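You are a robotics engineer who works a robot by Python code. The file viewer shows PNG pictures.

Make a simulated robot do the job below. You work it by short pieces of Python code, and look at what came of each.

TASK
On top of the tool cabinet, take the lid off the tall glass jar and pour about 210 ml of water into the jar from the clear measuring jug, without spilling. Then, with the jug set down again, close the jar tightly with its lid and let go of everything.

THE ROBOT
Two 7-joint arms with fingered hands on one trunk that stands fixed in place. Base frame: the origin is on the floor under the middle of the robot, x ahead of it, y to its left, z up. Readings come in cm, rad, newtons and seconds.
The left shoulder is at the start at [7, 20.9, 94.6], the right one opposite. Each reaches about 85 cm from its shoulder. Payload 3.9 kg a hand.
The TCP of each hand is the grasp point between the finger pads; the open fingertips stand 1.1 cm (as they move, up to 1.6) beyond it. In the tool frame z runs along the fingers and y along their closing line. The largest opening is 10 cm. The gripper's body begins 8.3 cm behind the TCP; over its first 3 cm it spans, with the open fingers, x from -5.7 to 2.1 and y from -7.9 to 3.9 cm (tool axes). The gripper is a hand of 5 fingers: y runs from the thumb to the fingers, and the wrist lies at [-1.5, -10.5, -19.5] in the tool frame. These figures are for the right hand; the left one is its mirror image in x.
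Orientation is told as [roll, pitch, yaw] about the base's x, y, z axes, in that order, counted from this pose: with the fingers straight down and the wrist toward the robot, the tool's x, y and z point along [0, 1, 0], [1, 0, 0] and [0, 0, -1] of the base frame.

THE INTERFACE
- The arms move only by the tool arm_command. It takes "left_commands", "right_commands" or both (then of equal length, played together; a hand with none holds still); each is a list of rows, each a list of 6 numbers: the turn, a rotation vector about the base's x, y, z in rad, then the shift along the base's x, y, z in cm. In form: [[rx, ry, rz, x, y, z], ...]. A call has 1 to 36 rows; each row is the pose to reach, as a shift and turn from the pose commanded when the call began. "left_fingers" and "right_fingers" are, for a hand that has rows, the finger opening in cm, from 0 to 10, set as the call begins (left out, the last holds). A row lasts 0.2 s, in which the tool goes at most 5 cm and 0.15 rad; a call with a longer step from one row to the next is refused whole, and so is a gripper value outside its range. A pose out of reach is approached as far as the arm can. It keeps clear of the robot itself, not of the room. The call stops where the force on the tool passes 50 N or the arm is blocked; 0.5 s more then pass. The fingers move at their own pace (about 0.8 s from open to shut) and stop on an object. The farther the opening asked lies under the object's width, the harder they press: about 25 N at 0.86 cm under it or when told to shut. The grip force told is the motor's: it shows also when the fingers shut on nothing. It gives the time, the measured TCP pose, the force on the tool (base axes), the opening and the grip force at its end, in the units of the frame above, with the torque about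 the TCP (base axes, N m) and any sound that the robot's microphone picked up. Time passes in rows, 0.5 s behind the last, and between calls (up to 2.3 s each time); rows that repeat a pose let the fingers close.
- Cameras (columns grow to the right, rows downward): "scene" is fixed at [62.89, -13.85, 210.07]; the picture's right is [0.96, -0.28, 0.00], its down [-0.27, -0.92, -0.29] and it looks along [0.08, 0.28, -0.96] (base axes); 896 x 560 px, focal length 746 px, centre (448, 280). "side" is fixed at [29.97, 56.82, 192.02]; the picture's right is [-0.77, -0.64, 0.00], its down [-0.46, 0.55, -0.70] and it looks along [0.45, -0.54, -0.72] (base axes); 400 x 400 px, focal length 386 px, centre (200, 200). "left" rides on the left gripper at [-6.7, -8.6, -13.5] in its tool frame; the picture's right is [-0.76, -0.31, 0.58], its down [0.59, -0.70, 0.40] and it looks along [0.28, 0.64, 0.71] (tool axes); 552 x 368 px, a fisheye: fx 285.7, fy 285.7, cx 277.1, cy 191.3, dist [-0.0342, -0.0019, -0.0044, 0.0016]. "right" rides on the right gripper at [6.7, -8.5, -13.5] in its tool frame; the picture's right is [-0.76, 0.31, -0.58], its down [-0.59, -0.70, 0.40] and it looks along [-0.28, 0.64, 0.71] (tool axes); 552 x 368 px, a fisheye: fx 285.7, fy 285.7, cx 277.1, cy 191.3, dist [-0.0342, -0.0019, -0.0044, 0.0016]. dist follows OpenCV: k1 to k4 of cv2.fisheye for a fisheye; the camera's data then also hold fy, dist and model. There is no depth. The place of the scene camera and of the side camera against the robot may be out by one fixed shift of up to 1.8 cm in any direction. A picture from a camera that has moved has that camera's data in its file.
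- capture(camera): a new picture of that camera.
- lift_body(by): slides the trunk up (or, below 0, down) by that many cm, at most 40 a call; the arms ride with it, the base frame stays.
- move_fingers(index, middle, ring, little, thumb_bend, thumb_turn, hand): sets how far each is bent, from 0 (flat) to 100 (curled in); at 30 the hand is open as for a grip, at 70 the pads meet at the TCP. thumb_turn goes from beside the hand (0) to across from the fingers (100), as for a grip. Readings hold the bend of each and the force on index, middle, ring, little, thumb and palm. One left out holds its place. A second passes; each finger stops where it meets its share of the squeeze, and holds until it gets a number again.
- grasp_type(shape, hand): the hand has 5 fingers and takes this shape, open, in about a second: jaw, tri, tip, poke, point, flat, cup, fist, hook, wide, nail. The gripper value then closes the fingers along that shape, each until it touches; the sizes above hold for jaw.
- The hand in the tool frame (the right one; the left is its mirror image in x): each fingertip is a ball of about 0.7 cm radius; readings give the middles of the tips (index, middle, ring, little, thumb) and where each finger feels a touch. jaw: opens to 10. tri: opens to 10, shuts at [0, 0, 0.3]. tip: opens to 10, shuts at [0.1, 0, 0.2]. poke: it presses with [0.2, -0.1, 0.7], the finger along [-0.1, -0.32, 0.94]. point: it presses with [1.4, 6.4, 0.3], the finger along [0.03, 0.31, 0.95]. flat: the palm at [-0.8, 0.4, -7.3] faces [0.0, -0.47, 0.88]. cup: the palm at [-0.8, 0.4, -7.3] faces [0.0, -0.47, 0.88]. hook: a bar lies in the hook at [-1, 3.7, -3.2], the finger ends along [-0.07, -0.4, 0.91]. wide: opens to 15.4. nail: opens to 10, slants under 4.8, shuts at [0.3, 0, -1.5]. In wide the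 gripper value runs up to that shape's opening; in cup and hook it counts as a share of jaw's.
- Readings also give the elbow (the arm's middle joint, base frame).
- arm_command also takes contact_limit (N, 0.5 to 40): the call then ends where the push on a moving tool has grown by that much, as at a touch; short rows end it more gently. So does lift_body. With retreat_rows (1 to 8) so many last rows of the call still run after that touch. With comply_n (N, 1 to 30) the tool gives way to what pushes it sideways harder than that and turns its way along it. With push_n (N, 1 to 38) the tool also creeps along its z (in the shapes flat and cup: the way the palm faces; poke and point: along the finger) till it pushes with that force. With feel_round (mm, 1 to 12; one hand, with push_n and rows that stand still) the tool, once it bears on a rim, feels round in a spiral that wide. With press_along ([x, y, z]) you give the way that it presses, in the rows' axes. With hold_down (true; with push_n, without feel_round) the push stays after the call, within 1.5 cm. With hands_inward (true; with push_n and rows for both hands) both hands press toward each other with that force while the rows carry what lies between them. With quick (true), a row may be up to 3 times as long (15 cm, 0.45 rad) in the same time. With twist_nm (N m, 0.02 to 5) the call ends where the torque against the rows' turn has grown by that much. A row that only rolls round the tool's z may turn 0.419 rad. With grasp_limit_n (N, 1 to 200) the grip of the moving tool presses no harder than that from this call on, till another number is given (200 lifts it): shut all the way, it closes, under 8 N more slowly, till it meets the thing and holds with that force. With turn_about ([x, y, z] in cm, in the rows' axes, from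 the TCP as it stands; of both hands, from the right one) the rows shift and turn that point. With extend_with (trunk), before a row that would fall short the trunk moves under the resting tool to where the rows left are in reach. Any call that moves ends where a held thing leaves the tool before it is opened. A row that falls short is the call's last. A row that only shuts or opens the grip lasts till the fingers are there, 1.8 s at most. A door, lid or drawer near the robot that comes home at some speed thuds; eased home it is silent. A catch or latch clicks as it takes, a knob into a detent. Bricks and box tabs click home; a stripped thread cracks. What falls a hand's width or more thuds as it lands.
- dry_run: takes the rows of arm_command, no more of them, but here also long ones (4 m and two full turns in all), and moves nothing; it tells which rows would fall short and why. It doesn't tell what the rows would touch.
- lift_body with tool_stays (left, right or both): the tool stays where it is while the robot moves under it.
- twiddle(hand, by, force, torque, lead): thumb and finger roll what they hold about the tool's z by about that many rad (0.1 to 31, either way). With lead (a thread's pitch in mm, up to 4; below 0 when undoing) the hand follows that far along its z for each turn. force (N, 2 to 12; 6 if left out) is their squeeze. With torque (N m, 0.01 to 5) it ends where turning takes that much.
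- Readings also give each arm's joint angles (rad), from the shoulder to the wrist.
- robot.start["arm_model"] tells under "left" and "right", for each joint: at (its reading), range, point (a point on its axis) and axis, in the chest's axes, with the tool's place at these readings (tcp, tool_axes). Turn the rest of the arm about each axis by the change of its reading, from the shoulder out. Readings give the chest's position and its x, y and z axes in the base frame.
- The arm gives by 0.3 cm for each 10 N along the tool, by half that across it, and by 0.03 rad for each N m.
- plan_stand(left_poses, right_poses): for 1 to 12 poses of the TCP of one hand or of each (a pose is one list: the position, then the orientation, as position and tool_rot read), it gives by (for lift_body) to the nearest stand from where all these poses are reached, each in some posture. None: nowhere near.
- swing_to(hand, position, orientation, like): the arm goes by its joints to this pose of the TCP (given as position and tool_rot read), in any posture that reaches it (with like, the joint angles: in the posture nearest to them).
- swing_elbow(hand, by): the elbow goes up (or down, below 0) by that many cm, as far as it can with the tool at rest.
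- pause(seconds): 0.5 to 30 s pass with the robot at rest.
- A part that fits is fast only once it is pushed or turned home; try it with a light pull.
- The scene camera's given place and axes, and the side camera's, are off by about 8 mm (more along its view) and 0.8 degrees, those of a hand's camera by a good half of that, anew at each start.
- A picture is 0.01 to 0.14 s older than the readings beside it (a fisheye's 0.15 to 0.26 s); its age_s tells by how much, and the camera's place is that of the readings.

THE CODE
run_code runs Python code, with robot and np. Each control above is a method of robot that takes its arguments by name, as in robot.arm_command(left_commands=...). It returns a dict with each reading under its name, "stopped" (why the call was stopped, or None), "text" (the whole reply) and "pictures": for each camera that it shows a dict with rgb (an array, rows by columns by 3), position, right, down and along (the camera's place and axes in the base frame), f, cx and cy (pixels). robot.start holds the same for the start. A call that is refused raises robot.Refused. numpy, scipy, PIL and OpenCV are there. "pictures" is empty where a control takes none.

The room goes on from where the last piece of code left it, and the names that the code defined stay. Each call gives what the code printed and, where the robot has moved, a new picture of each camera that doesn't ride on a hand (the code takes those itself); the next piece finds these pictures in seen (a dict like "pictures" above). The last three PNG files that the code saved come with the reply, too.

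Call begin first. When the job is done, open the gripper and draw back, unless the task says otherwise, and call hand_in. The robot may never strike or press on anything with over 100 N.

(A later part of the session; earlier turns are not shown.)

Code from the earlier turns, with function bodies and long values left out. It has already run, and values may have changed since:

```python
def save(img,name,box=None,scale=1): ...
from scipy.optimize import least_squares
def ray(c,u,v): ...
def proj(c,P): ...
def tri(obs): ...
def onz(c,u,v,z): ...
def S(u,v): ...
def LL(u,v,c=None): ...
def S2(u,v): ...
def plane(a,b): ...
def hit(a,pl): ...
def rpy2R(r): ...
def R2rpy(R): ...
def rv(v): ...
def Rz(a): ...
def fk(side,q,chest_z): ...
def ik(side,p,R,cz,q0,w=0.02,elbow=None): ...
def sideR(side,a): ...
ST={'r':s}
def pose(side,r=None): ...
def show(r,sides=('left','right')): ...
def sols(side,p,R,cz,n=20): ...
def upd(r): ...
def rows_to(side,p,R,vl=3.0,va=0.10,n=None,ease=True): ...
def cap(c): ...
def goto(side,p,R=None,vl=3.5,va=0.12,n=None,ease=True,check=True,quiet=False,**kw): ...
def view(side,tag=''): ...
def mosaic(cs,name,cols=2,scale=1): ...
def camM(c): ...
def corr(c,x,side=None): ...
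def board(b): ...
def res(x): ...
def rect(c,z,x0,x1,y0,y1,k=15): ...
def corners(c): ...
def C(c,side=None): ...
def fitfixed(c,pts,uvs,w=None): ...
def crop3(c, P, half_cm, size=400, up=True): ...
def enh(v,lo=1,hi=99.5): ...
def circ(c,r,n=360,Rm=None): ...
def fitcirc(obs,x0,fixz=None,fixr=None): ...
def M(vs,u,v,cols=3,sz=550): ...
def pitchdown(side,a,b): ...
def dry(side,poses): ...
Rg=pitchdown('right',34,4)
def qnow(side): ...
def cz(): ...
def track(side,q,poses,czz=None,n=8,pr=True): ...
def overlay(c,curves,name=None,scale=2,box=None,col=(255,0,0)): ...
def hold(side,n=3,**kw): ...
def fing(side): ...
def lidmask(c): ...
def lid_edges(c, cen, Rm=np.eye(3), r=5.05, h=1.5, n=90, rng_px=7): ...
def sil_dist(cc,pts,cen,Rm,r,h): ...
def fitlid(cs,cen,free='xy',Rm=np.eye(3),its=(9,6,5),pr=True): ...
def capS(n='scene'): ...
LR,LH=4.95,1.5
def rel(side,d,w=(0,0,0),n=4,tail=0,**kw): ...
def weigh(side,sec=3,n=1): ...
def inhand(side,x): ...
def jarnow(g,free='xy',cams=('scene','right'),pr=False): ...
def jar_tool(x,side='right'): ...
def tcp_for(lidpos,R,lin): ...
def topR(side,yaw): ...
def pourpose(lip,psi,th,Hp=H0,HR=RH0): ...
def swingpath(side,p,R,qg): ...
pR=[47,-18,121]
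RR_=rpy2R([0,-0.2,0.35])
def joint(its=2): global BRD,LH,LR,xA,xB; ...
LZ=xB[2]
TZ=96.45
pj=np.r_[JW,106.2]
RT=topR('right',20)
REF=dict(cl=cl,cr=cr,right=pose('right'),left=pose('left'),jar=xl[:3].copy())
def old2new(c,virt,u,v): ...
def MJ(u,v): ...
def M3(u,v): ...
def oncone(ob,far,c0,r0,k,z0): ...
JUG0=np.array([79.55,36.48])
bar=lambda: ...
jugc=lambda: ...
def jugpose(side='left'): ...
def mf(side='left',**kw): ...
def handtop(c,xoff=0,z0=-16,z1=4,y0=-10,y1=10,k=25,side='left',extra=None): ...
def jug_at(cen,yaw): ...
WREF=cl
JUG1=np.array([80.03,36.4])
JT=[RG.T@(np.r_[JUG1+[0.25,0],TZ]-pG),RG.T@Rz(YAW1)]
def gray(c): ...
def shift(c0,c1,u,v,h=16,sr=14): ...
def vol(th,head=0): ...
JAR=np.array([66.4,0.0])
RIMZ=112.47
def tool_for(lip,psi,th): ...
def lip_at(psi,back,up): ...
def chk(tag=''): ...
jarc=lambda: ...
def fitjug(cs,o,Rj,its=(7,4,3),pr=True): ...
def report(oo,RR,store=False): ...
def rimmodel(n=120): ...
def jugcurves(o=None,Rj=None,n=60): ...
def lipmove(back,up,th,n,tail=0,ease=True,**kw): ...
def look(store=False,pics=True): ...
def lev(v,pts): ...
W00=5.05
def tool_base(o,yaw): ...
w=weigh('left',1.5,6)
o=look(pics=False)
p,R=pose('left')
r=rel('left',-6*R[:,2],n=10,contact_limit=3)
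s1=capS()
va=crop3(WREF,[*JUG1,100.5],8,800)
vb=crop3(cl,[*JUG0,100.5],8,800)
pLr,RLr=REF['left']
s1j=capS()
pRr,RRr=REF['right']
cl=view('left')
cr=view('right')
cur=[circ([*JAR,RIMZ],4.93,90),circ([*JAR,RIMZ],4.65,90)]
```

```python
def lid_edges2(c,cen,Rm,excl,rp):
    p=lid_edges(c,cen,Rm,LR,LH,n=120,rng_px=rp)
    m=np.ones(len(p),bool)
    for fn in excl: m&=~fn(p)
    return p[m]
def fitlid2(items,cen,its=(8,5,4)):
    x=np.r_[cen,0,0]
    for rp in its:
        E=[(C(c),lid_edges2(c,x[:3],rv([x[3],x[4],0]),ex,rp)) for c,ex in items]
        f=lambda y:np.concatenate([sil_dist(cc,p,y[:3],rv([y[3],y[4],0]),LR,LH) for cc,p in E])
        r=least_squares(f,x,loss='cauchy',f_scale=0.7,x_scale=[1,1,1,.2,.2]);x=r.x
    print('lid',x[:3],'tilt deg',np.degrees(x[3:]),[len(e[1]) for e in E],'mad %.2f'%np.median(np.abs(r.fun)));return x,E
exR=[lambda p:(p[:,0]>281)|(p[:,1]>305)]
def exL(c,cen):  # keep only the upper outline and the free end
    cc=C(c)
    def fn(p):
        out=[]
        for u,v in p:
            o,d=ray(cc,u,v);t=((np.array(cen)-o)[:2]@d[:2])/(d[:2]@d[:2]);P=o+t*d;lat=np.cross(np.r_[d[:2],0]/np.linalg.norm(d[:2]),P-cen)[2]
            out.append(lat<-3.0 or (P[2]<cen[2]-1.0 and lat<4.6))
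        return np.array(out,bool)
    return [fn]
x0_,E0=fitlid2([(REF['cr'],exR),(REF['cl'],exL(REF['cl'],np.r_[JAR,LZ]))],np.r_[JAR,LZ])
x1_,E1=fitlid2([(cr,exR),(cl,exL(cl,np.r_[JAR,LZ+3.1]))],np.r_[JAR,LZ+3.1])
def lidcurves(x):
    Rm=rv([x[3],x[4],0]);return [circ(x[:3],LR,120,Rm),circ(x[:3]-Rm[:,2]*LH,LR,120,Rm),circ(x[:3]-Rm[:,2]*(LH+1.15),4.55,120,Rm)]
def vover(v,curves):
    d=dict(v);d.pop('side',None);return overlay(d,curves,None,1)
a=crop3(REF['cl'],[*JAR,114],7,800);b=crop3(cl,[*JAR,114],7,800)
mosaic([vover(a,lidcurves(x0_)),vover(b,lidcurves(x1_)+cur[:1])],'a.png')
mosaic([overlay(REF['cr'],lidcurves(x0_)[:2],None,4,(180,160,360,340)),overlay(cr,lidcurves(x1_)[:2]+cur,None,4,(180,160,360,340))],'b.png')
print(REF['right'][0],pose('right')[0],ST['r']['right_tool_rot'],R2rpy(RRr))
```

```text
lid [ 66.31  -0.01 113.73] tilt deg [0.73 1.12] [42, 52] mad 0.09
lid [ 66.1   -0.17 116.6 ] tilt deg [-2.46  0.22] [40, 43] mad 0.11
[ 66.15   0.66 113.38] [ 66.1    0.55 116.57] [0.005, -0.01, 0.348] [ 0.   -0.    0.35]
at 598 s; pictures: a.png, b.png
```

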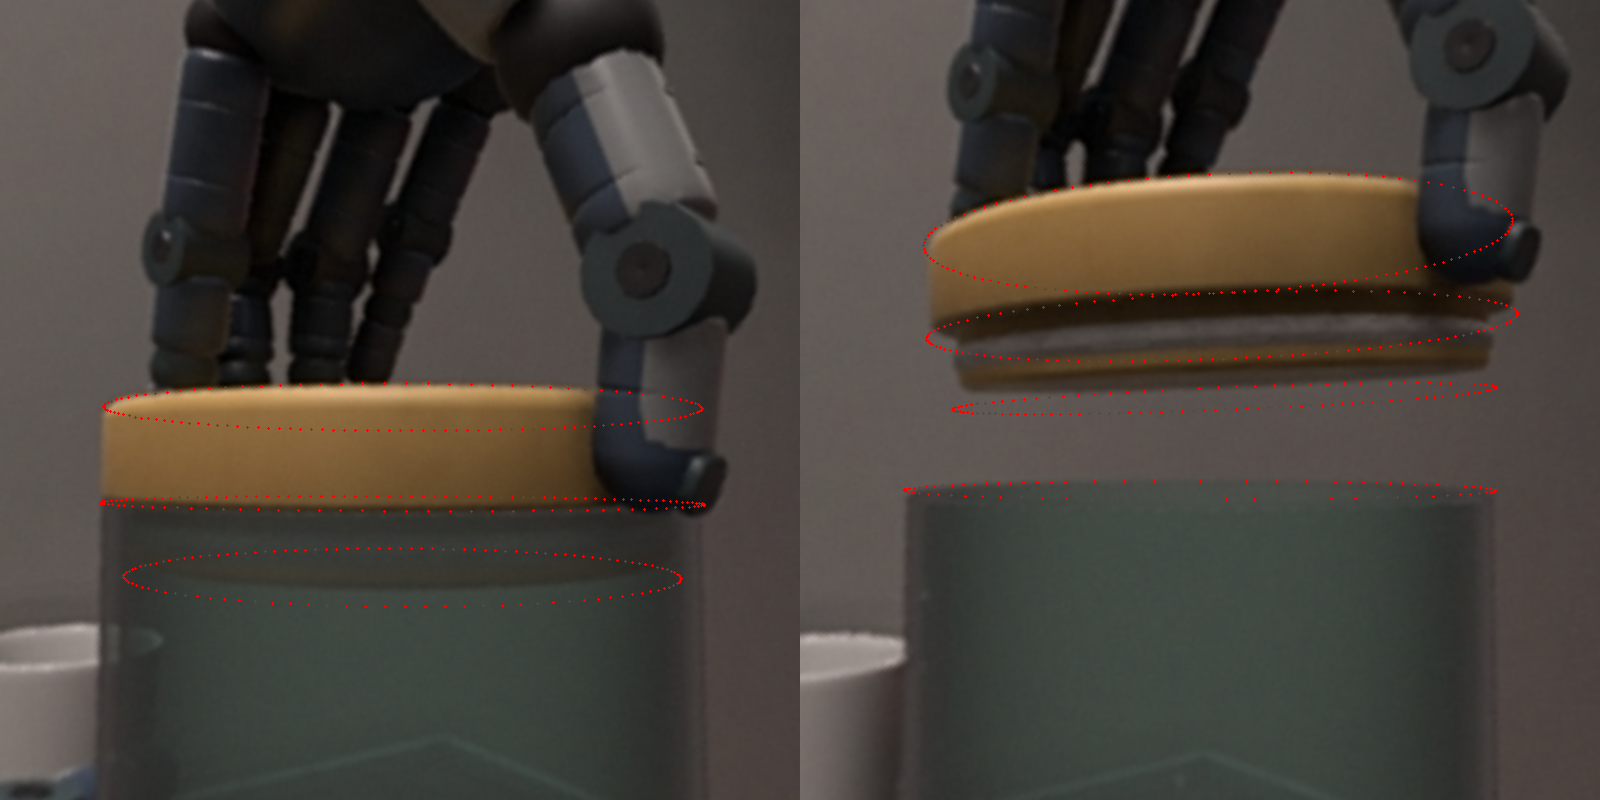

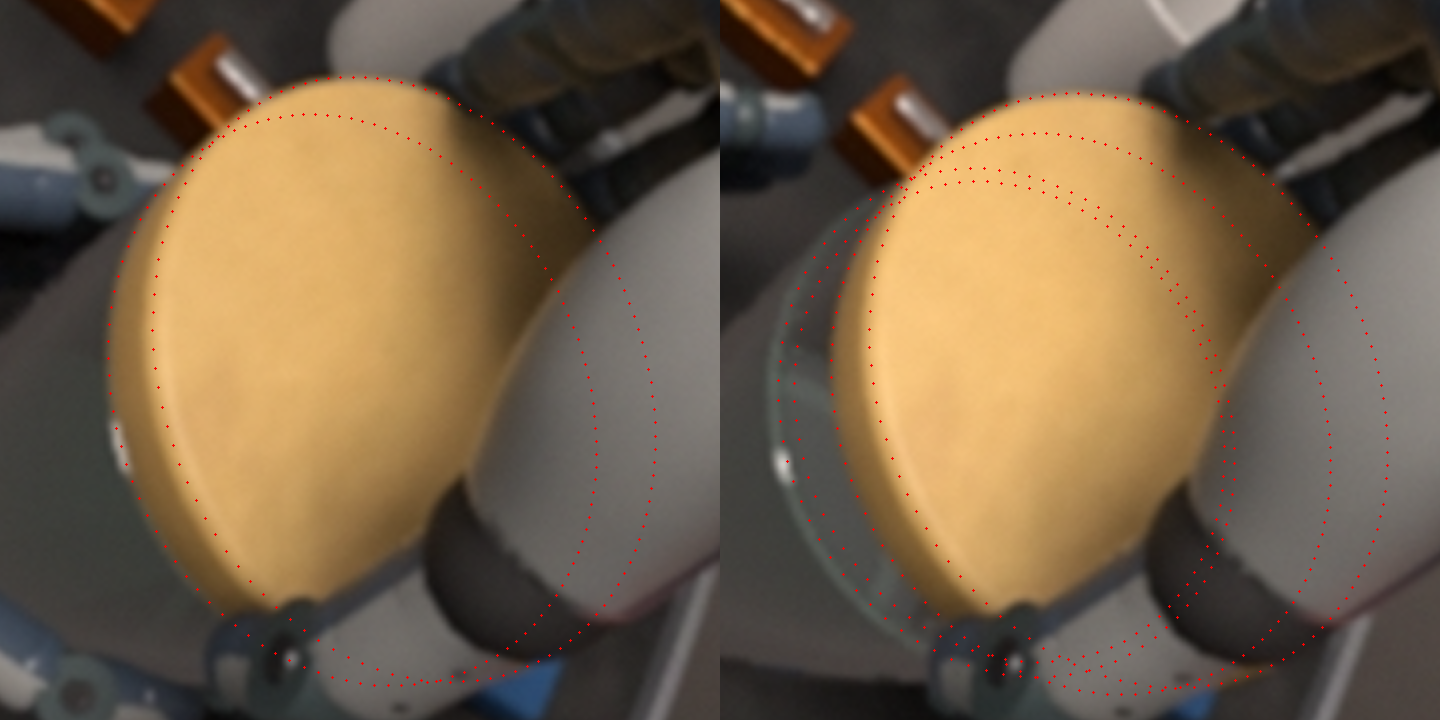

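```python
def lidcorrect(x,target,tilt0=(0.004,0.008)):
    p,R=pose('right');Rx=rv([tilt0[0]-x[3],tilt0[1]-x[4],0]);pn=np.array(target)+Rx@(p-x[:3])
    return goto('right',pn,Rx@R,vl=0.4,va=0.02,contact_limit=4)
def lidlook(z):
    global cl,cr
    cl=view('left');cr=view('right')
    x,E=fitlid2([(cr,exR),(cl,exL(cl,np.r_[JAR,z]))],np.r_[JAR,z])
    mosaic([vover(crop3(cl,[*JAR,113],7,800),lidcurves(x)[:2]),vover(crop3(cr,[*JAR,113],7,800),[])],'a.png');return x
lidcorrect(x1_,[66.38,0.0,115.15])
x2_=lidlook(115.15)
save(crop3(capS('side'),[*JAR,113],8,700)['rgb'],'b.png')
```

```text
R t 599.9 p [66.44, 0.81, 115.16] rot [0.048, -0.017, 0.349] F [0.3, 0.2, -0.1] T [0.04, -0.02, -0.01] w 9.44 gf 22.1 ff [7.1, 7.5, 5.3, 0.0, 19.2, 0.0] q [2.218, 0.244, 1.175, 1.038, -0.784, -1.276, 0.777] el [30.56, -25.27, 127.78]
lid [ 66.47  -0.06 115.22] tilt deg [0.85 0.64] [40, 48] mad 0.12
at 601 s; pictures: scene, side, a.png, b.png
```

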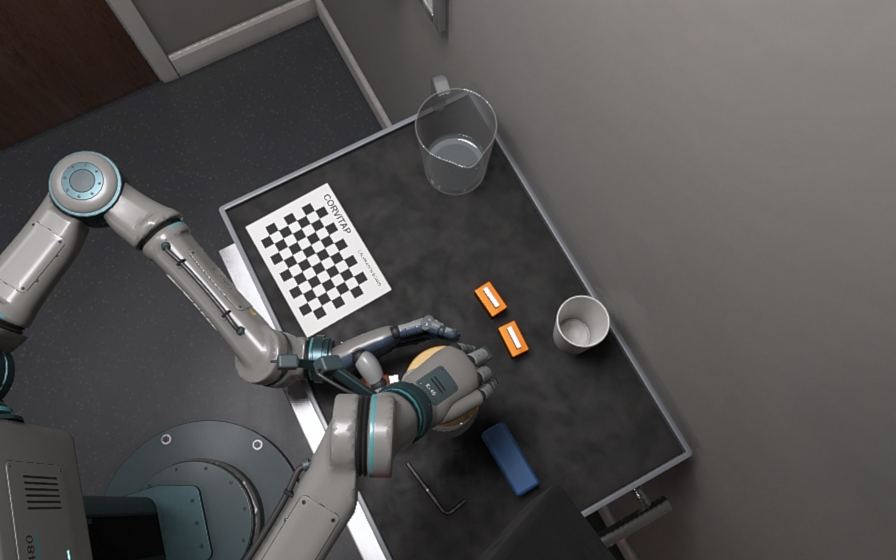

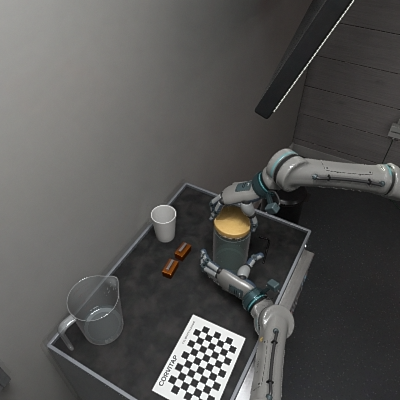

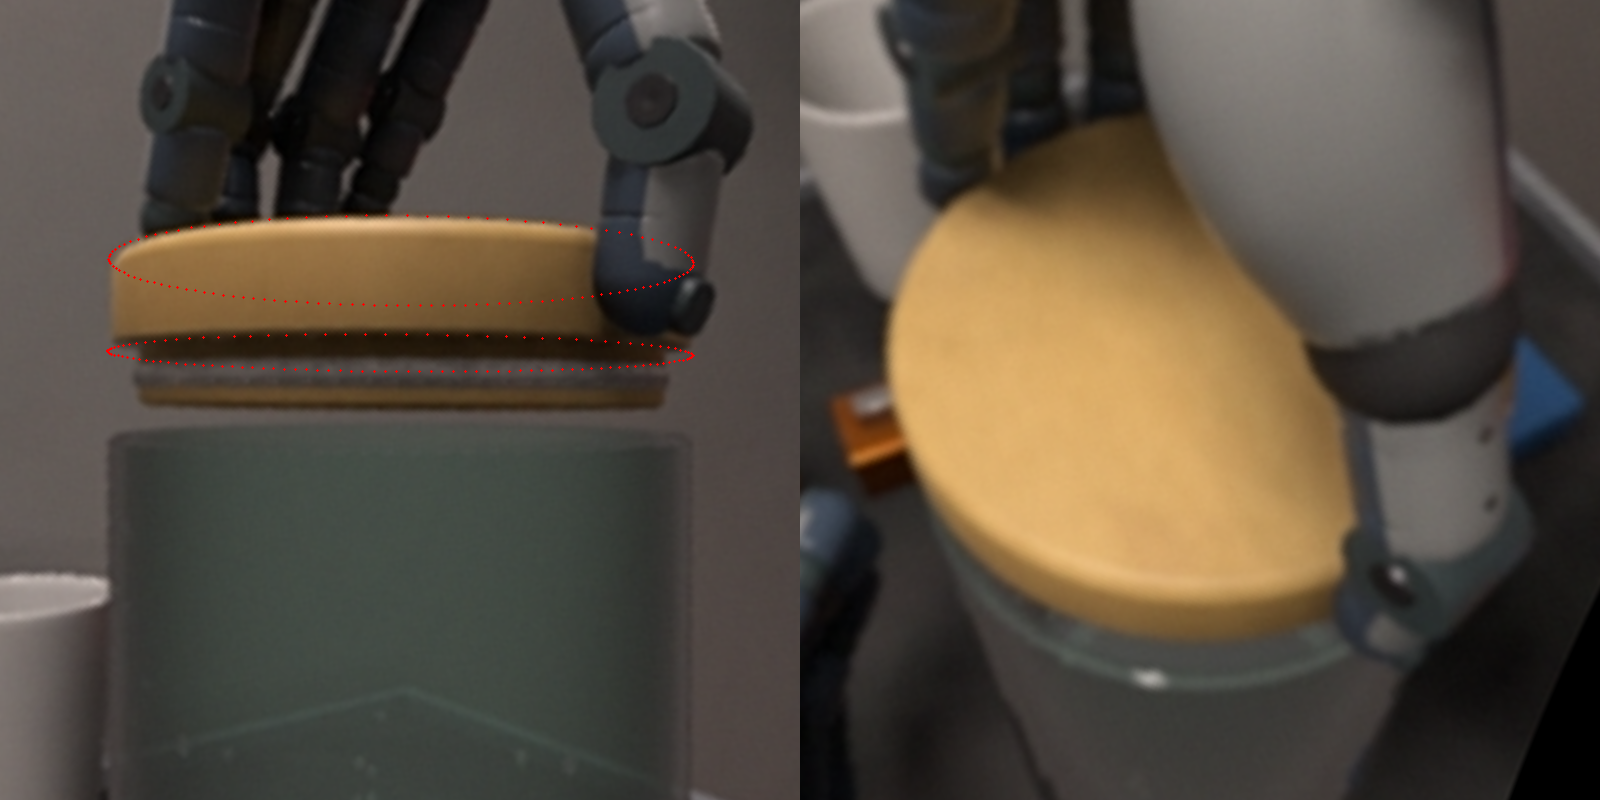

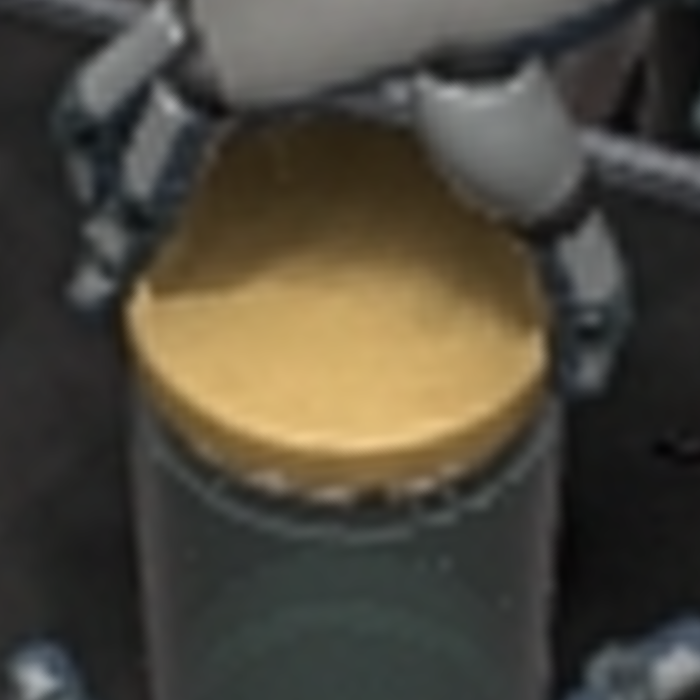

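```python
r=rel('right',[-0.08,0.03,-0.2],n=2)
r=rel('right',[0,0,-1.3],n=20,contact_limit=4);show(r,('right',));print(r.get('heard'))
r=upd(robot.pause(seconds=1));print(r['right_mean force'],r['right_ft_torque']);fing('right')
x3_=lidlook(115.22-(115.16-pose('right')[0][2]))
```

```text
R t 605.8 p [66.26, 0.86, 113.78] rot [0.048, -0.017, 0.349] F [0.5, -0.6, -1.1] T [0.0, -0.01, -0.01] w 9.43 gf 22.3 ff [7.9, 8.1, 5.1, 0.0, 20.5, 0.1] q [2.215, 0.257, 1.154, 1.086, -0.808, -1.232, 0.787] el [30.48, -25.54, 127.37]
None
[0.12, 0.02, -0.36] [0.02, 0.01, 0.04]
right w 9.43 gf 22.1 bend [33.0, 33.0, 36.0, 38.0, 32.0, 99.0] ff [7.8, 8.0, 5.2, 0.0, 20.5, 0.1] tips [[0.64, 5.22, 0.03], [-1.18, 5.4, 0.4], [-2.83, 5.04, 0.11], [-4.32, 4.67, -1.7], [-0.08, -5.38, 0.3]]
right_touch [[0.54, 4.65, -0.21], [-1.04, 4.81, 0.42], [-2.61, 4.5, -0.32], None, [-0.19, -4.91, 0.34]]
lid [ 66.49   0.01 113.83] tilt deg [0.55 0.64] [40, 52] mad 0.11
at 608 s; pictures: scene, side, a.png
```

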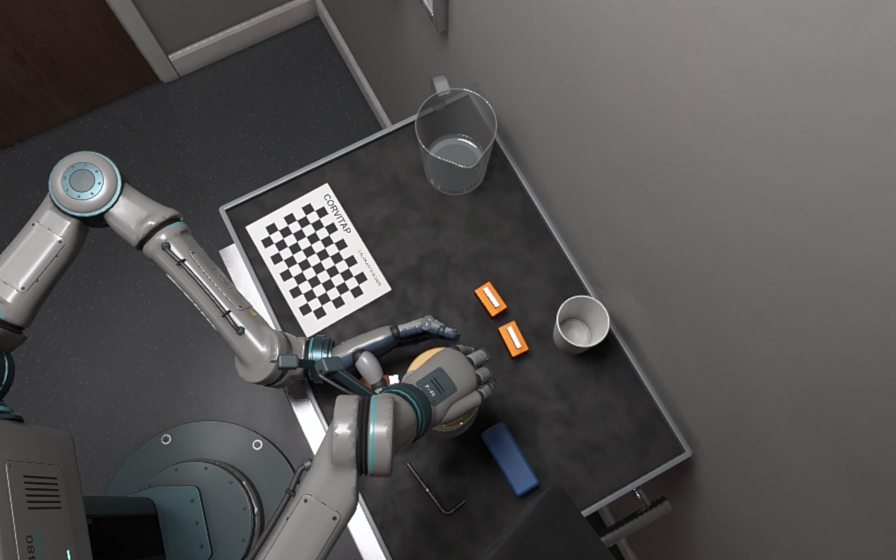

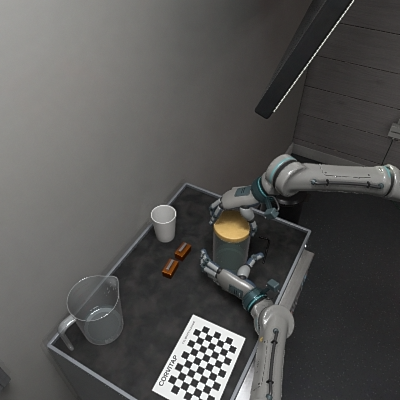

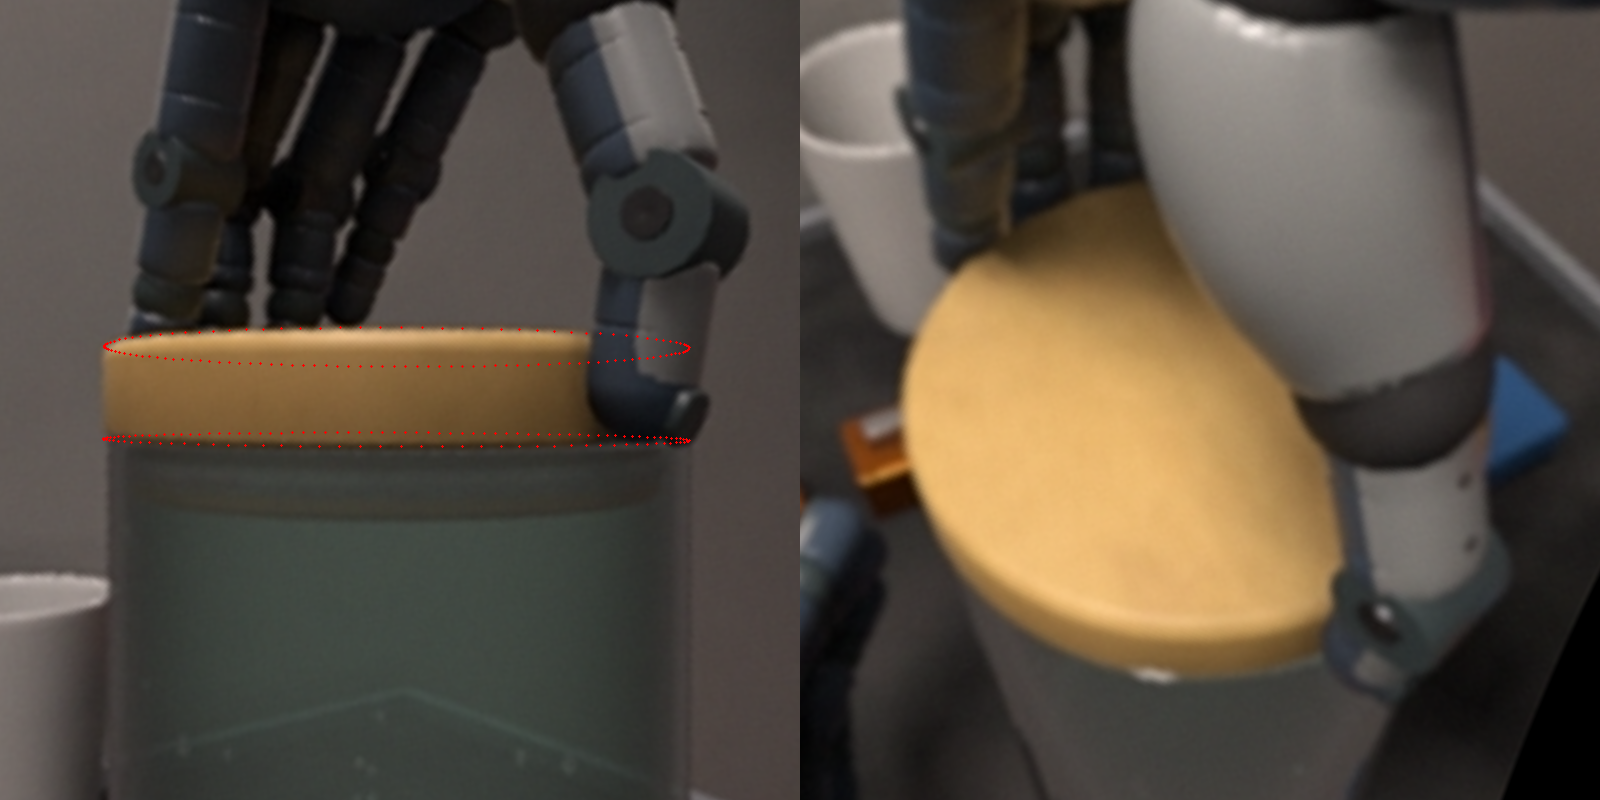

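```python
for i in range(6):
    r=rel('right',[0,0,-0.2],n=2,tail=3)
    print(r['time_s'],r['stopped'],r['right_position'],r['right_mean force'],r['right_ft_torque'],r['right_finger forces'],r.get('heard'))
    if r['right_mean force'][2]>14: break
fing('right')
x3_=lidlook(113.75)
```

```text
608.9 None [66.31, 0.99, 113.61] [0.86, 0.01, 2.33] [-0.05, 0.08, 0.02] [8.3, 8.3, 5.3, 0.0, 20.3, 0.0] None
610.0 None [66.32, 0.99, 113.59] [0.23, 0.57, 4.96] [-0.01, 0.06, -0.01] [8.2, 7.8, 5.1, 0.0, 20.3, 0.0] None
611.1 None [66.27, 0.99, 113.56] [1.79, 0.11, 8.69] [-0.07, 0.1, 0.02] [8.8, 8.4, 5.3, 0.1, 19.9, 0.0] None
612.2 None [66.25, 1.05, 113.54] [1.41, 0.72, 11.34] [-0.08, 0.11, -0.01] [8.9, 8.4, 5.3, 0.0, 19.6, 0.1] snap
613.3 None [66.23, 1.05, 113.51] [1.88, 0.51, 14.27] [-0.1, 0.15, 0.0] [9.1, 8.4, 5.2, 0.0, 19.4, 0.0] None
right w 9.38 gf 21.8 bend [33.0, 33.0, 35.0, 38.0, 32.0, 99.0] ff [9.1, 8.4, 5.2, 0.0, 19.4, 0.0] tips [[0.64, 5.22, 0.03], [-1.18, 5.4, 0.4], [-2.83, 5.04, 0.11], [-4.32, 4.67, -1.7], [-0.08, -5.38, 0.3]]
right_touch [[0.51, 4.67, -0.29], [-1.16, 4.9, 0.14], [-2.71, 4.67, -0.27], None, [-0.21, -4.87, 0.35]]
lid [ 66.39   0.14 113.68] tilt deg [0.46 0.5 ] [40, 53] mad 0.07
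at 614 s; pictures: scene, side, a.png
```

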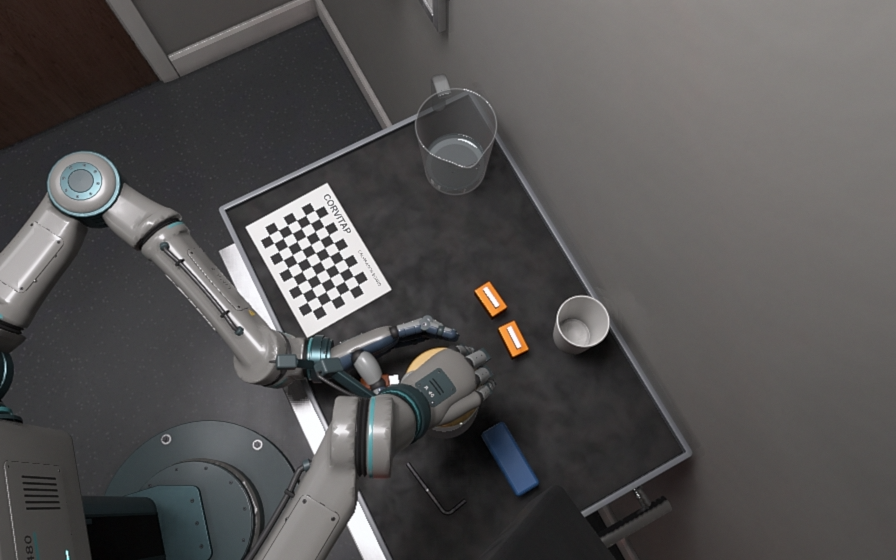

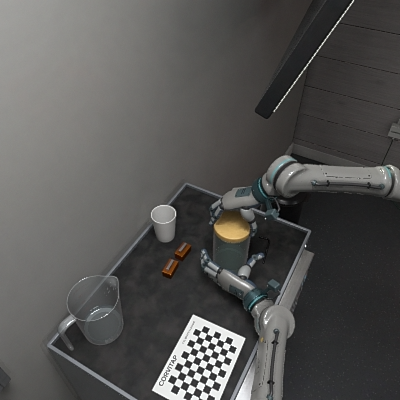

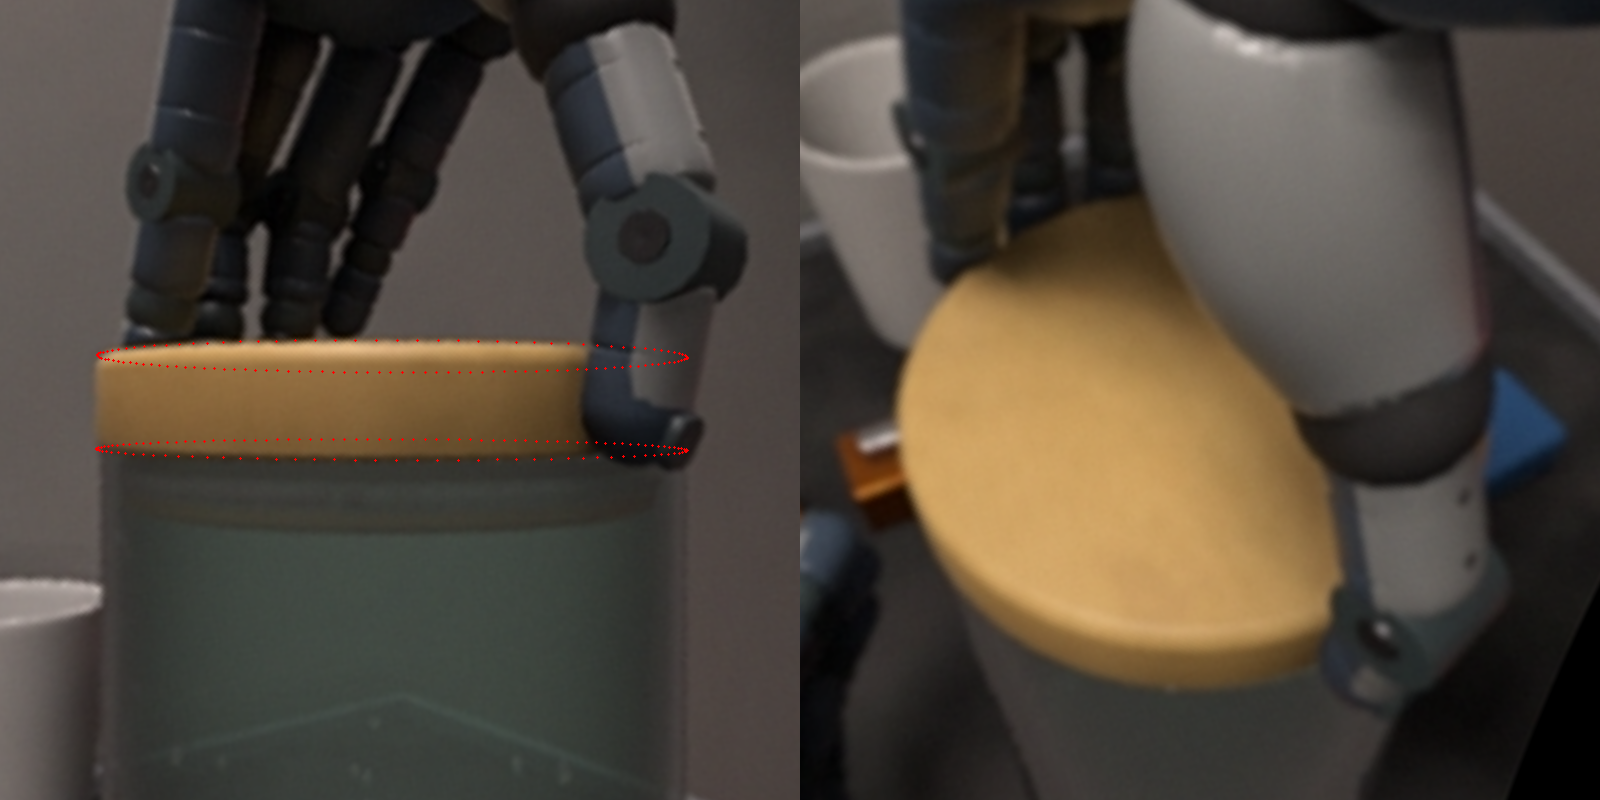

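```python
r=rel('right',[0,0,0.6],n=3,tail=2);print(r['right_mean force'],r.get('heard'))
r=hold('right',3,right_fingers=0,grasp_limit_n=10);print(r['right_mean force'],r.get('heard'))
r=hold('right',4,right_fingers=13);print(r['right_mean force'],r.get('heard'));fing('right')
r=rel('right',[0,0,5],n=6);print(r.get('heard'))
goto('right',[58,-12,122],RT,vl=2.5,quiet=True)
cl=view('left');cr=view('right');s1=capS();s2=capS('side')
xl=fitlid([cl,cr,s1,s2],[66.4,0.1,113.9],'xyzt')
save(crop3(cl,[*xl[:2],106],11,900)['rgb'],'a.png')
p,R=pose('left');goto('left',p-11*R[:,2]+[0,0,2],R,vl=2,quiet=True)
goto('left',[56,32,118],pitchdown('left',-30,5))
```

```text
[-0.17, -0.53, 5.4] None
[0.83, 0.02, 5.95] None
[0.19, -0.05, 0.21] None
right w 12.99 gf 0.0 bend [21.0, 21.0, 20.0, 12.0, 0.0, 100.0] ff [0.1, 0.0, 0.1, 0.0, 0.0, 0.0] tips [[0.64, 6.98, -0.95], [-1.15, 7.18, -0.56], [-2.7, 7.26, -0.87], [-4.35, 6.72, -3.1], [-0.01, -7.34, -0.33]]
None
lid [66.349, 0.001, 114.009, 0.001, -0.004, 4.928, 1.495] n [90, 87, 90, 90] mad 0.30
L t 628.6 p [56.12, 32.16, 117.94] rot [-1.483, 0.003, 1.046] F [0.1, 0.1, -0.1] T [-0.03, 0.01, -0.01] w 14.02 gf 0.2 ff [0.0, 0.1, 0.0, 0.0, 0.0, 0.0] q [2.018, 1.726, 1.386, 2.335, 0.215, 0.944, -0.698] el [5.97, 49.9, 110.1]
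at 629 s; pictures: scene, side, a.png
```

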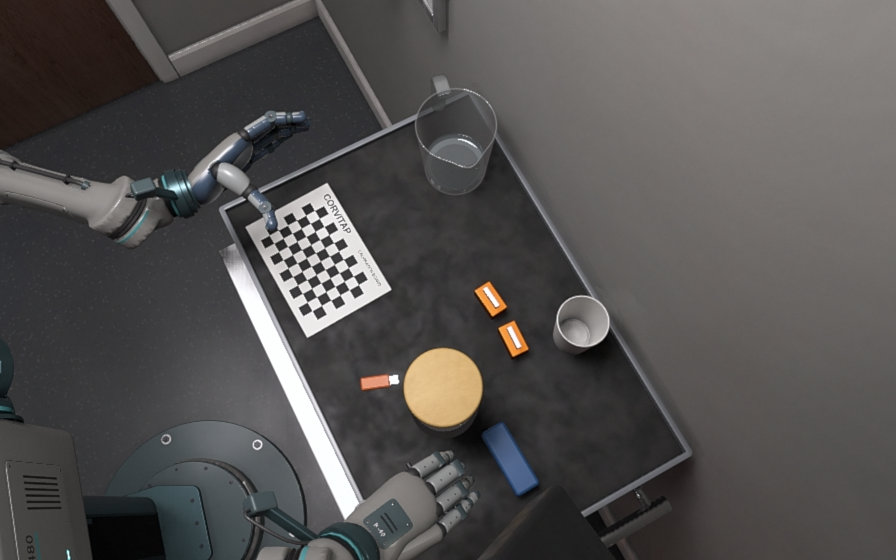

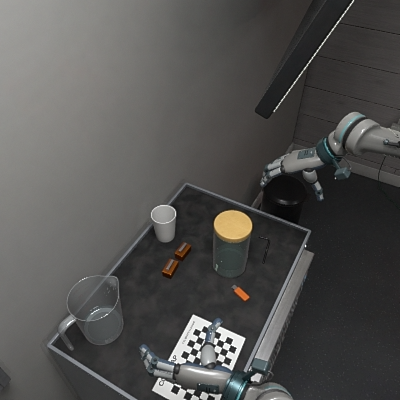

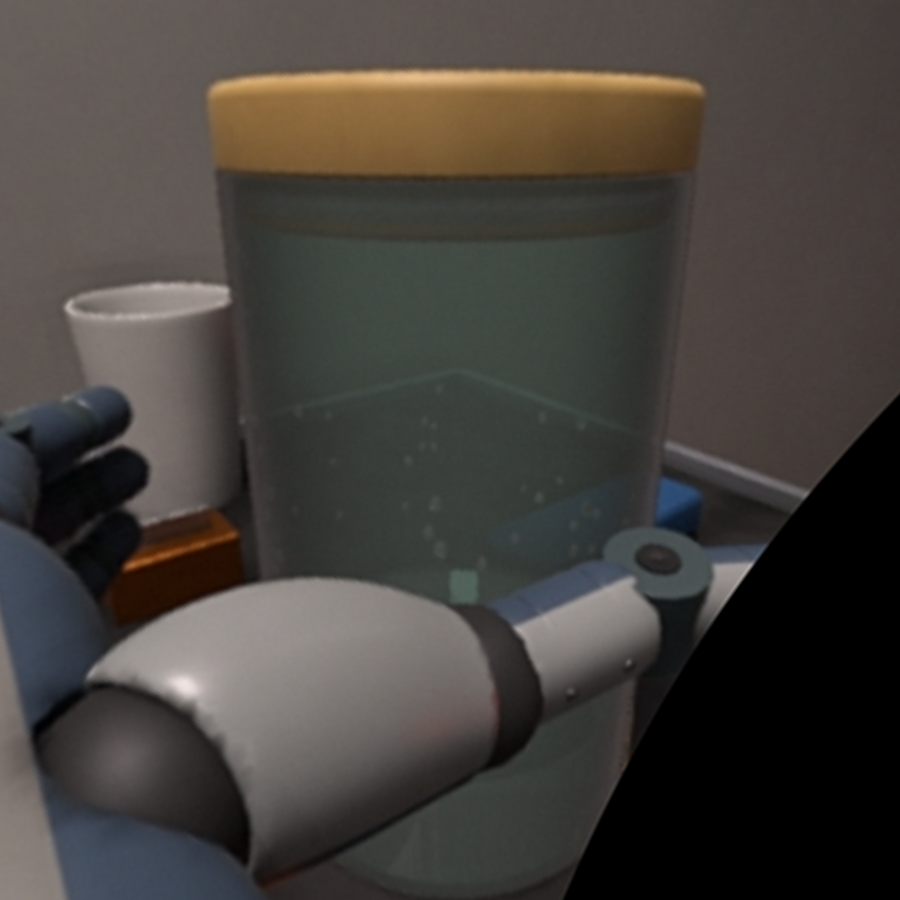

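```python
goto('right',pR,RR_,quiet=True)
Rs=pitchdown('right',44,2);zs=Rs[:,2]
ps_=[56,-18,120];qs=swingpath('right',ps_,Rs,[1.8,1.46,1.58,2.39,0.1,1.0,-0.5])
r=upd(robot.swing_to(hand='right',position=ps_,orientation=R2rpy(Rs).tolist(),like=qs.tolist()));show(r,('right',))
pj=np.r_[xl[:2],106.9];Rback=pitchdown('right',34,2)
print(dry('right',[(pj-10*zs+[0,0,1.5],Rs),(pj,Rs),(pj+[0,0,3.6],Rs),([87.5,-12.6,110.5],Rback),([87.5,-12.6,106.9],Rback),([78,-19,109],Rback)]))
```

```text
right [ 1.82  1.46  1.6   2.39  0.15  0.99 -0.53] 4.212588972333543e-06
0.0 [ 47.05 -18.14 121.  ] cam [ 34.43 -15.6  132.56] tip [ 55.54 -18.22 124.63] wr [ 34.28 -24.38 138.05] el [ 13.88 -46.58 122.74]
0.12 [ 45.   -11.02 120.59] cam [ 32.94 -14.59 132.47] tip [ 53.51 -10.01 124.03] wr [ 35.16 -24.25 135.44] el [ 14.5  -47.   121.31]
0.25 [ 43.1   -5.91 122.6 ] cam [ 32.06 -14.49 132.79] tip [ 51.48  -4.69 126.29] wr [ 35.76 -24.17 132.88] el [ 14.89 -47.39 119.88]
0.38 [ 42.46  -3.29 126.01] cam [ 31.95 -15.05 133.15] tip [ 50.81  -2.82 129.93] wr [ 36.1  -24.11 130.36] el [ 15.05 -47.76 118.47]
0.5 [ 43.63  -3.21 129.42] cam [ 32.62 -15.99 133.29] tip [ 52.06  -4.27 133.04] wr [ 36.21 -24.08 127.93] el [ 14.99 -48.1  117.13]
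0.62 [ 46.54  -5.34 131.35] cam [ 33.99 -17.14 132.98] tip [ 54.89  -8.33 133.91] wr [ 36.11 -24.07 125.58] el [ 14.73 -48.41 115.87]
0.75 [ 50.42  -9.05 130.65] cam [ 35.94 -18.42 132.01] tip [ 58.2  -13.96 131.48] wr [ 35.8  -24.05 123.33] el [ 14.29 -48.69 114.73]
0.88 [ 54.04 -13.53 126.79] cam [ 38.25 -19.76 130.15] tip [ 60.49 -20.04 125.6 ] wr [ 35.3  -24.03 121.19] el [ 13.69 -48.95 113.74]
1.0 [ 56. -18. 120.] cam [ 40.56 -21.1  127.17] tip [ 60.39 -25.58 117.07] wr [ 34.64 -23.99 119.18] el [ 12.95 -49.17 112.92]
Traceback (most recent call last):
  File "code74", line 5, in <module>
    r=upd(robot.swing_to(hand='right',position=ps_,orientation=R2rpy(Rs).tolist(),like=qs.tolist()));show(r,('right',))
          ~~~~~~~~~~~~~~^^^^^^^^^^^^^^^^^^^^^^^^^^^^^^^^^^^^^^^^^^^^^^^^^^^^^^^^^^^^^^^^^^^^^^^^^^^
Refused: it found no way there; nothing moved
at 630 s; pictures: scene, side
```

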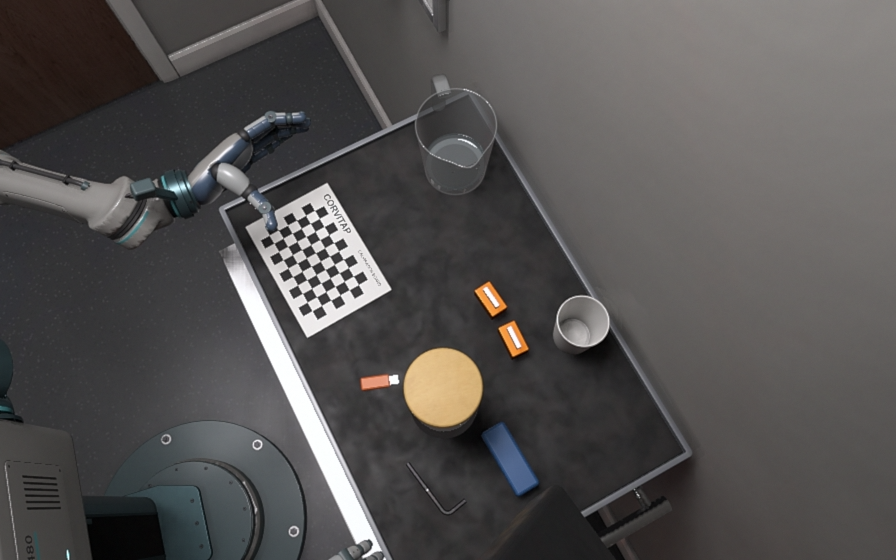

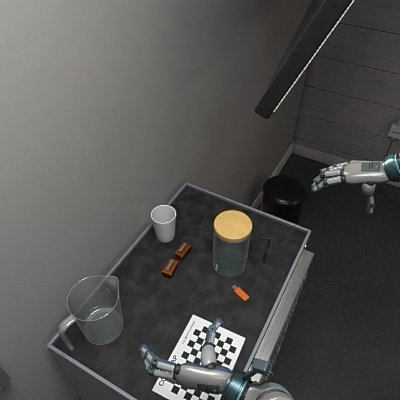

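```python
goto('right',[57,-26,119],Rg)
pA=np.array([57,-26,119.])
q1=swingpath('right',pA,Rg,[1.6,1.5,1.8,2.3,0.3,1.05,-0.7])
r=upd(robot.swing_to(hand='right',position=pA.tolist(),orientation=R2rpy(Rg).tolist(),like=q1.tolist()));show(r,('right',))
pj=np.r_[xl[:2],106.9];Rback=pitchdown('right',34,2)
print(dry('right',[(pj-11*zs+[0,0,1.5],Rs),(pj,Rs),(pj+[0,0,3.6],Rs),([87.5,-12.6,110.5],Rback),([87.5,-12.6,106.9],Rback),([78,-19,109],Rback)]))
```

```text
R t 635.8 p [56.73, -26.25, 118.95] rot [1.494, -0.001, -0.974] F [0.1, -0.2, 0.2] T [-0.02, -0.01, 0.01] w 12.99 gf 0.0 ff [0.1, 0.0, 0.0, 0.0, 0.1, 0.1] q [2.613, 1.599, 0.82, 2.353, -2.402, -1.025, 3.023] el [9.36, -49.79, 110.76]
right [ 1.61  1.57  1.81  2.35  0.16  1.03 -0.62] 9.639184067769275e-06
0.0 [ 56.71 -26.34 118.95] cam [ 41.23 -26.6  126.68] tip [ 59.65 -34.62 116.11] wr [ 34.63 -28.64 118.97] el [  9.43 -49.73 110.98]
0.12 [ 54.62 -19.51 115.71] cam [ 41.1  -23.94 125.56] tip [ 59.73 -26.66 112.88] wr [ 34.65 -28.65 118.97] el [  9.41 -49.73 111.11]
0.25 [ 51.14 -13.97 116.36] cam [ 39.29 -22.35 125.78] tip [ 58.19 -19.25 113.6 ] wr [ 34.67 -28.62 118.96] el [  9.41 -49.73 111.24]
0.38 [ 48.24 -11.01 119.93] cam [ 37.15 -22.35 126.85] tip [ 56.46 -14.62 117.76] wr [ 34.7  -28.58 118.96] el [  9.43 -49.73 111.35]
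0.5 [ 47.25 -11.07 124.58] cam [ 35.65 -23.46 127.93] tip [ 55.84 -14.19 123.3 ] wr [ 34.74 -28.52 118.95] el [  9.48 -49.72 111.45]
0.62 [ 48.58 -13.76 128.23] cam [ 35.24 -24.78 128.6 ] tip [ 56.82 -17.84 127.37] wr [ 34.78 -28.45 118.93] el [  9.54 -49.71 111.54]
0.75 [ 51.7  -18.12 129.05] cam [ 36.15 -25.71 128.83] tip [ 58.75 -23.92 127.7 ] wr [ 34.82 -28.37 118.91] el [  9.62 -49.71 111.6 ]
0.88 [ 55.17 -22.72 125.92] cam [ 38.4  -26.19 128.39] tip [ 60.25 -30.08 123.62] wr [ 34.86 -28.29 118.89] el [  9.71 -49.7  111.64]
1.0 [ 57. -26. 119.] cam [ 41.47 -26.22 126.62] tip [ 59.93 -34.28 116.15] wr [ 34.91 -28.2  118.86] el [  9.81 -49.69 111.66]
R t 640.1 p [57.05, -26.0, 118.97] rot [1.5, -0.001, -0.979] F [-0.2, 0.5, 0.4] T [0.01, 0.0, -0.02] w 12.99 gf 0.1 ff [0.0, 0.0, 0.0, 0.1, 0.1, 0.0] q [2.552, 1.573, 0.871, 2.347, 0.161, 1.037, -0.628] el [9.84, -49.57, 111.7]
every row is in reach
right fingertips at the last pose, as now bent (base frame): [[81.1, -25.3, 109.7], [81.5, -25.3, 107.9], [81.2, -25.5, 106.4], [78.9, -26.4, 104.7], [73.5, -13.2, 109.1]]
at 640 s; pictures: scene, side
```

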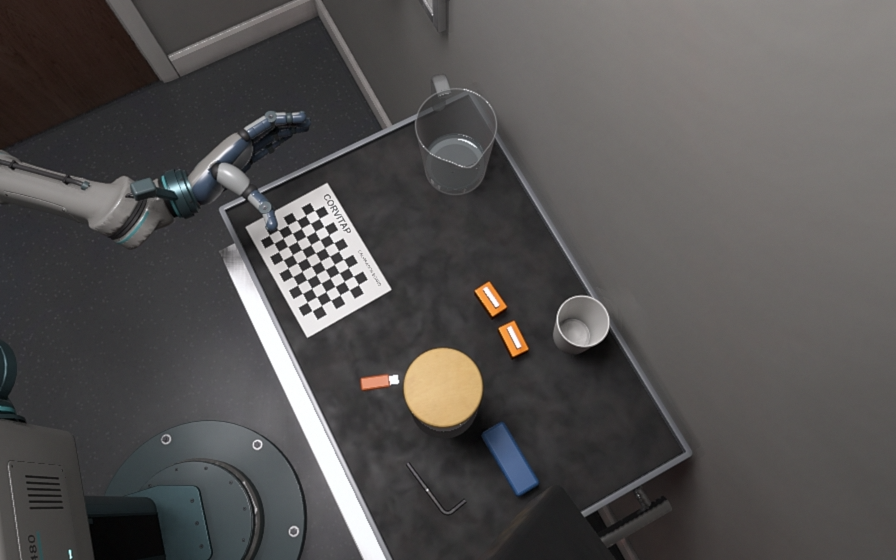

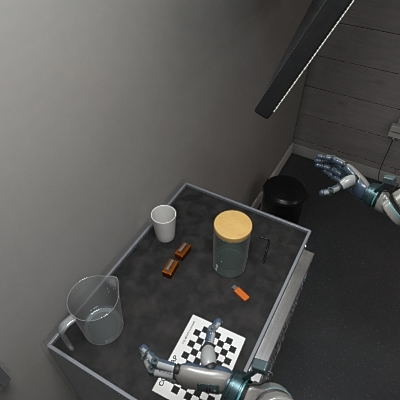

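```python
goto('right',pj-13*zs+[0,0,1.5],Rs,right_fingers=14,quiet=True)
goto('right',pj-4*zs,Rs,vl=2,quiet=True)
r=goto('right',pj+0.1*zs,Rs,vl=0.6,contact_limit=3)
for w in (12,11.2,10.4): r=hold('right',3,right_fingers=w,grasp_limit_n=10)
r=hold('right',4,right_fingers=0,grasp_limit_n=10);r=hold('right',5,right_fingers=0,grasp_limit_n=18);fing('right');print(r['right_mean force'],r.get('heard'))
xl,cs=jarnow([*pj[:2],114],'xyz',cams=('scene','right','side'));print(xl[:3],jar_tool(xl));lin0=inhand('right',xl)[0]
for i in range(4):
    r=rel('right',[0,0,0.35],n=2,tail=3)
    xl,cs=jarnow(xl[:3]+[0,0,0.3],'xyz',cams=('scene','right','side'))
    print(r['time_s'],r['right_position'],r['right_mean force'],r['right_finger forces'],'lid',xl[:3],inhand('right',xl)[0],r.get('heard'))
    if np.linalg.norm(inhand('right',xl)[0]-lin0)>0.8: break
else:
    w=weigh('right',1.5,6);print(w[:,2],w[:,2].mean())
    xl,cs=jarnow(xl[:3],'xyz',cams=('scene','right','side'));print(inhand('right',xl)[0])
fing('right');save(cs[1]['rgb'],'a.png',scale=1.5)
```

```text
R t 647.0 p [66.44, 0.07, 106.7] rot [1.536, 0.003, -0.801] F [0.3, -0.6, 0.5] T [-0.02, 0.02, 0.0] w 13.93 gf 0.2 ff [0.0, 0.1, 0.0, 0.1, 0.0, 0.0] q [1.995, 0.541, 0.977, 1.908, -0.318, 1.314, 0.099] el [31.24, -33.62, 119.94]
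right w 9.85 gf 17.9 bend [32.0, 32.0, 32.0, 35.0, 32.0, 98.0] ff [8.8, 3.6, 3.1, 1.4, 16.1, 0.0] tips [[0.6, 5.51, 0.03], [-1.12, 5.34, 0.43], [-2.75, 5.49, 0.04], [-4.33, 5.0, -1.84], [0.02, -5.39, 0.27]]
right_touch [[0.65, 4.94, -0.6], [-1.05, 4.94, 0.04], [-2.81, 4.92, -0.53], [-4.44, 4.03, -2.46], [-0.03, -4.89, 0.46]]
[0.51, -0.98, 0.43] None
[ 66.53   0.16 113.92] [ 0.   -0.11  0.13]
654.9 [66.63, 0.09, 106.99] [-0.23, 0.64, -4.87] [8.2, 3.6, 3.5, 1.7, 16.4, 0.1] lid [ 66.61   0.29 113.96] [ 6.97 -0.2  -0.12] None
656.0 [66.61, -0.04, 107.23] [-0.07, 0.24, -6.51] [9.4, 3.4, 3.2, 1.9, 17.0, 0.0] lid [ 66.7    0.4  114.33] [ 7.11 -0.31  0.11] None
658.2 [66.44, -0.01, 107.79] [0.03, 0.06, -6.31] [9.7, 3.5, 2.8, 1.8, 16.7, 0.1] lid [ 66.65   0.28 114.69] [ 6.91 -0.1   0.11] None
659.3 [66.54, 0.01, 108.26] [0.05, 0.32, -6.31] [9.0, 3.6, 3.1, 2.3, 17.3, 0.0] lid [ 66.65   0.38 115.18] [ 6.93 -0.25  0.09] None
[-6.26 -6.51 -6.17 -6.35 -6.42 -6.38] -6.348333333333334
[ 6.91 -0.27  0.11]
right w 9.82 gf 17.9 bend [30.0, 33.0, 33.0, 36.0, 31.0, 99.0] ff [8.4, 3.8, 3.7, 2.6, 17.7, 0.0] tips [[0.54, 5.63, -0.01], [-1.14, 5.33, 0.53], [-2.78, 5.51, 0.03], [-4.42, 4.96, -1.86], [-0.1, -5.66, 0.31]]
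right_touch [[0.63, 4.14, -2.05], [-1.19, 4.82, -0.08], [-2.93, 4.84, -0.54], [-4.45, 4.16, -2.4], [-0.06, -4.91, 0.43]]
at 668 s; pictures: scene, side, a.png
```

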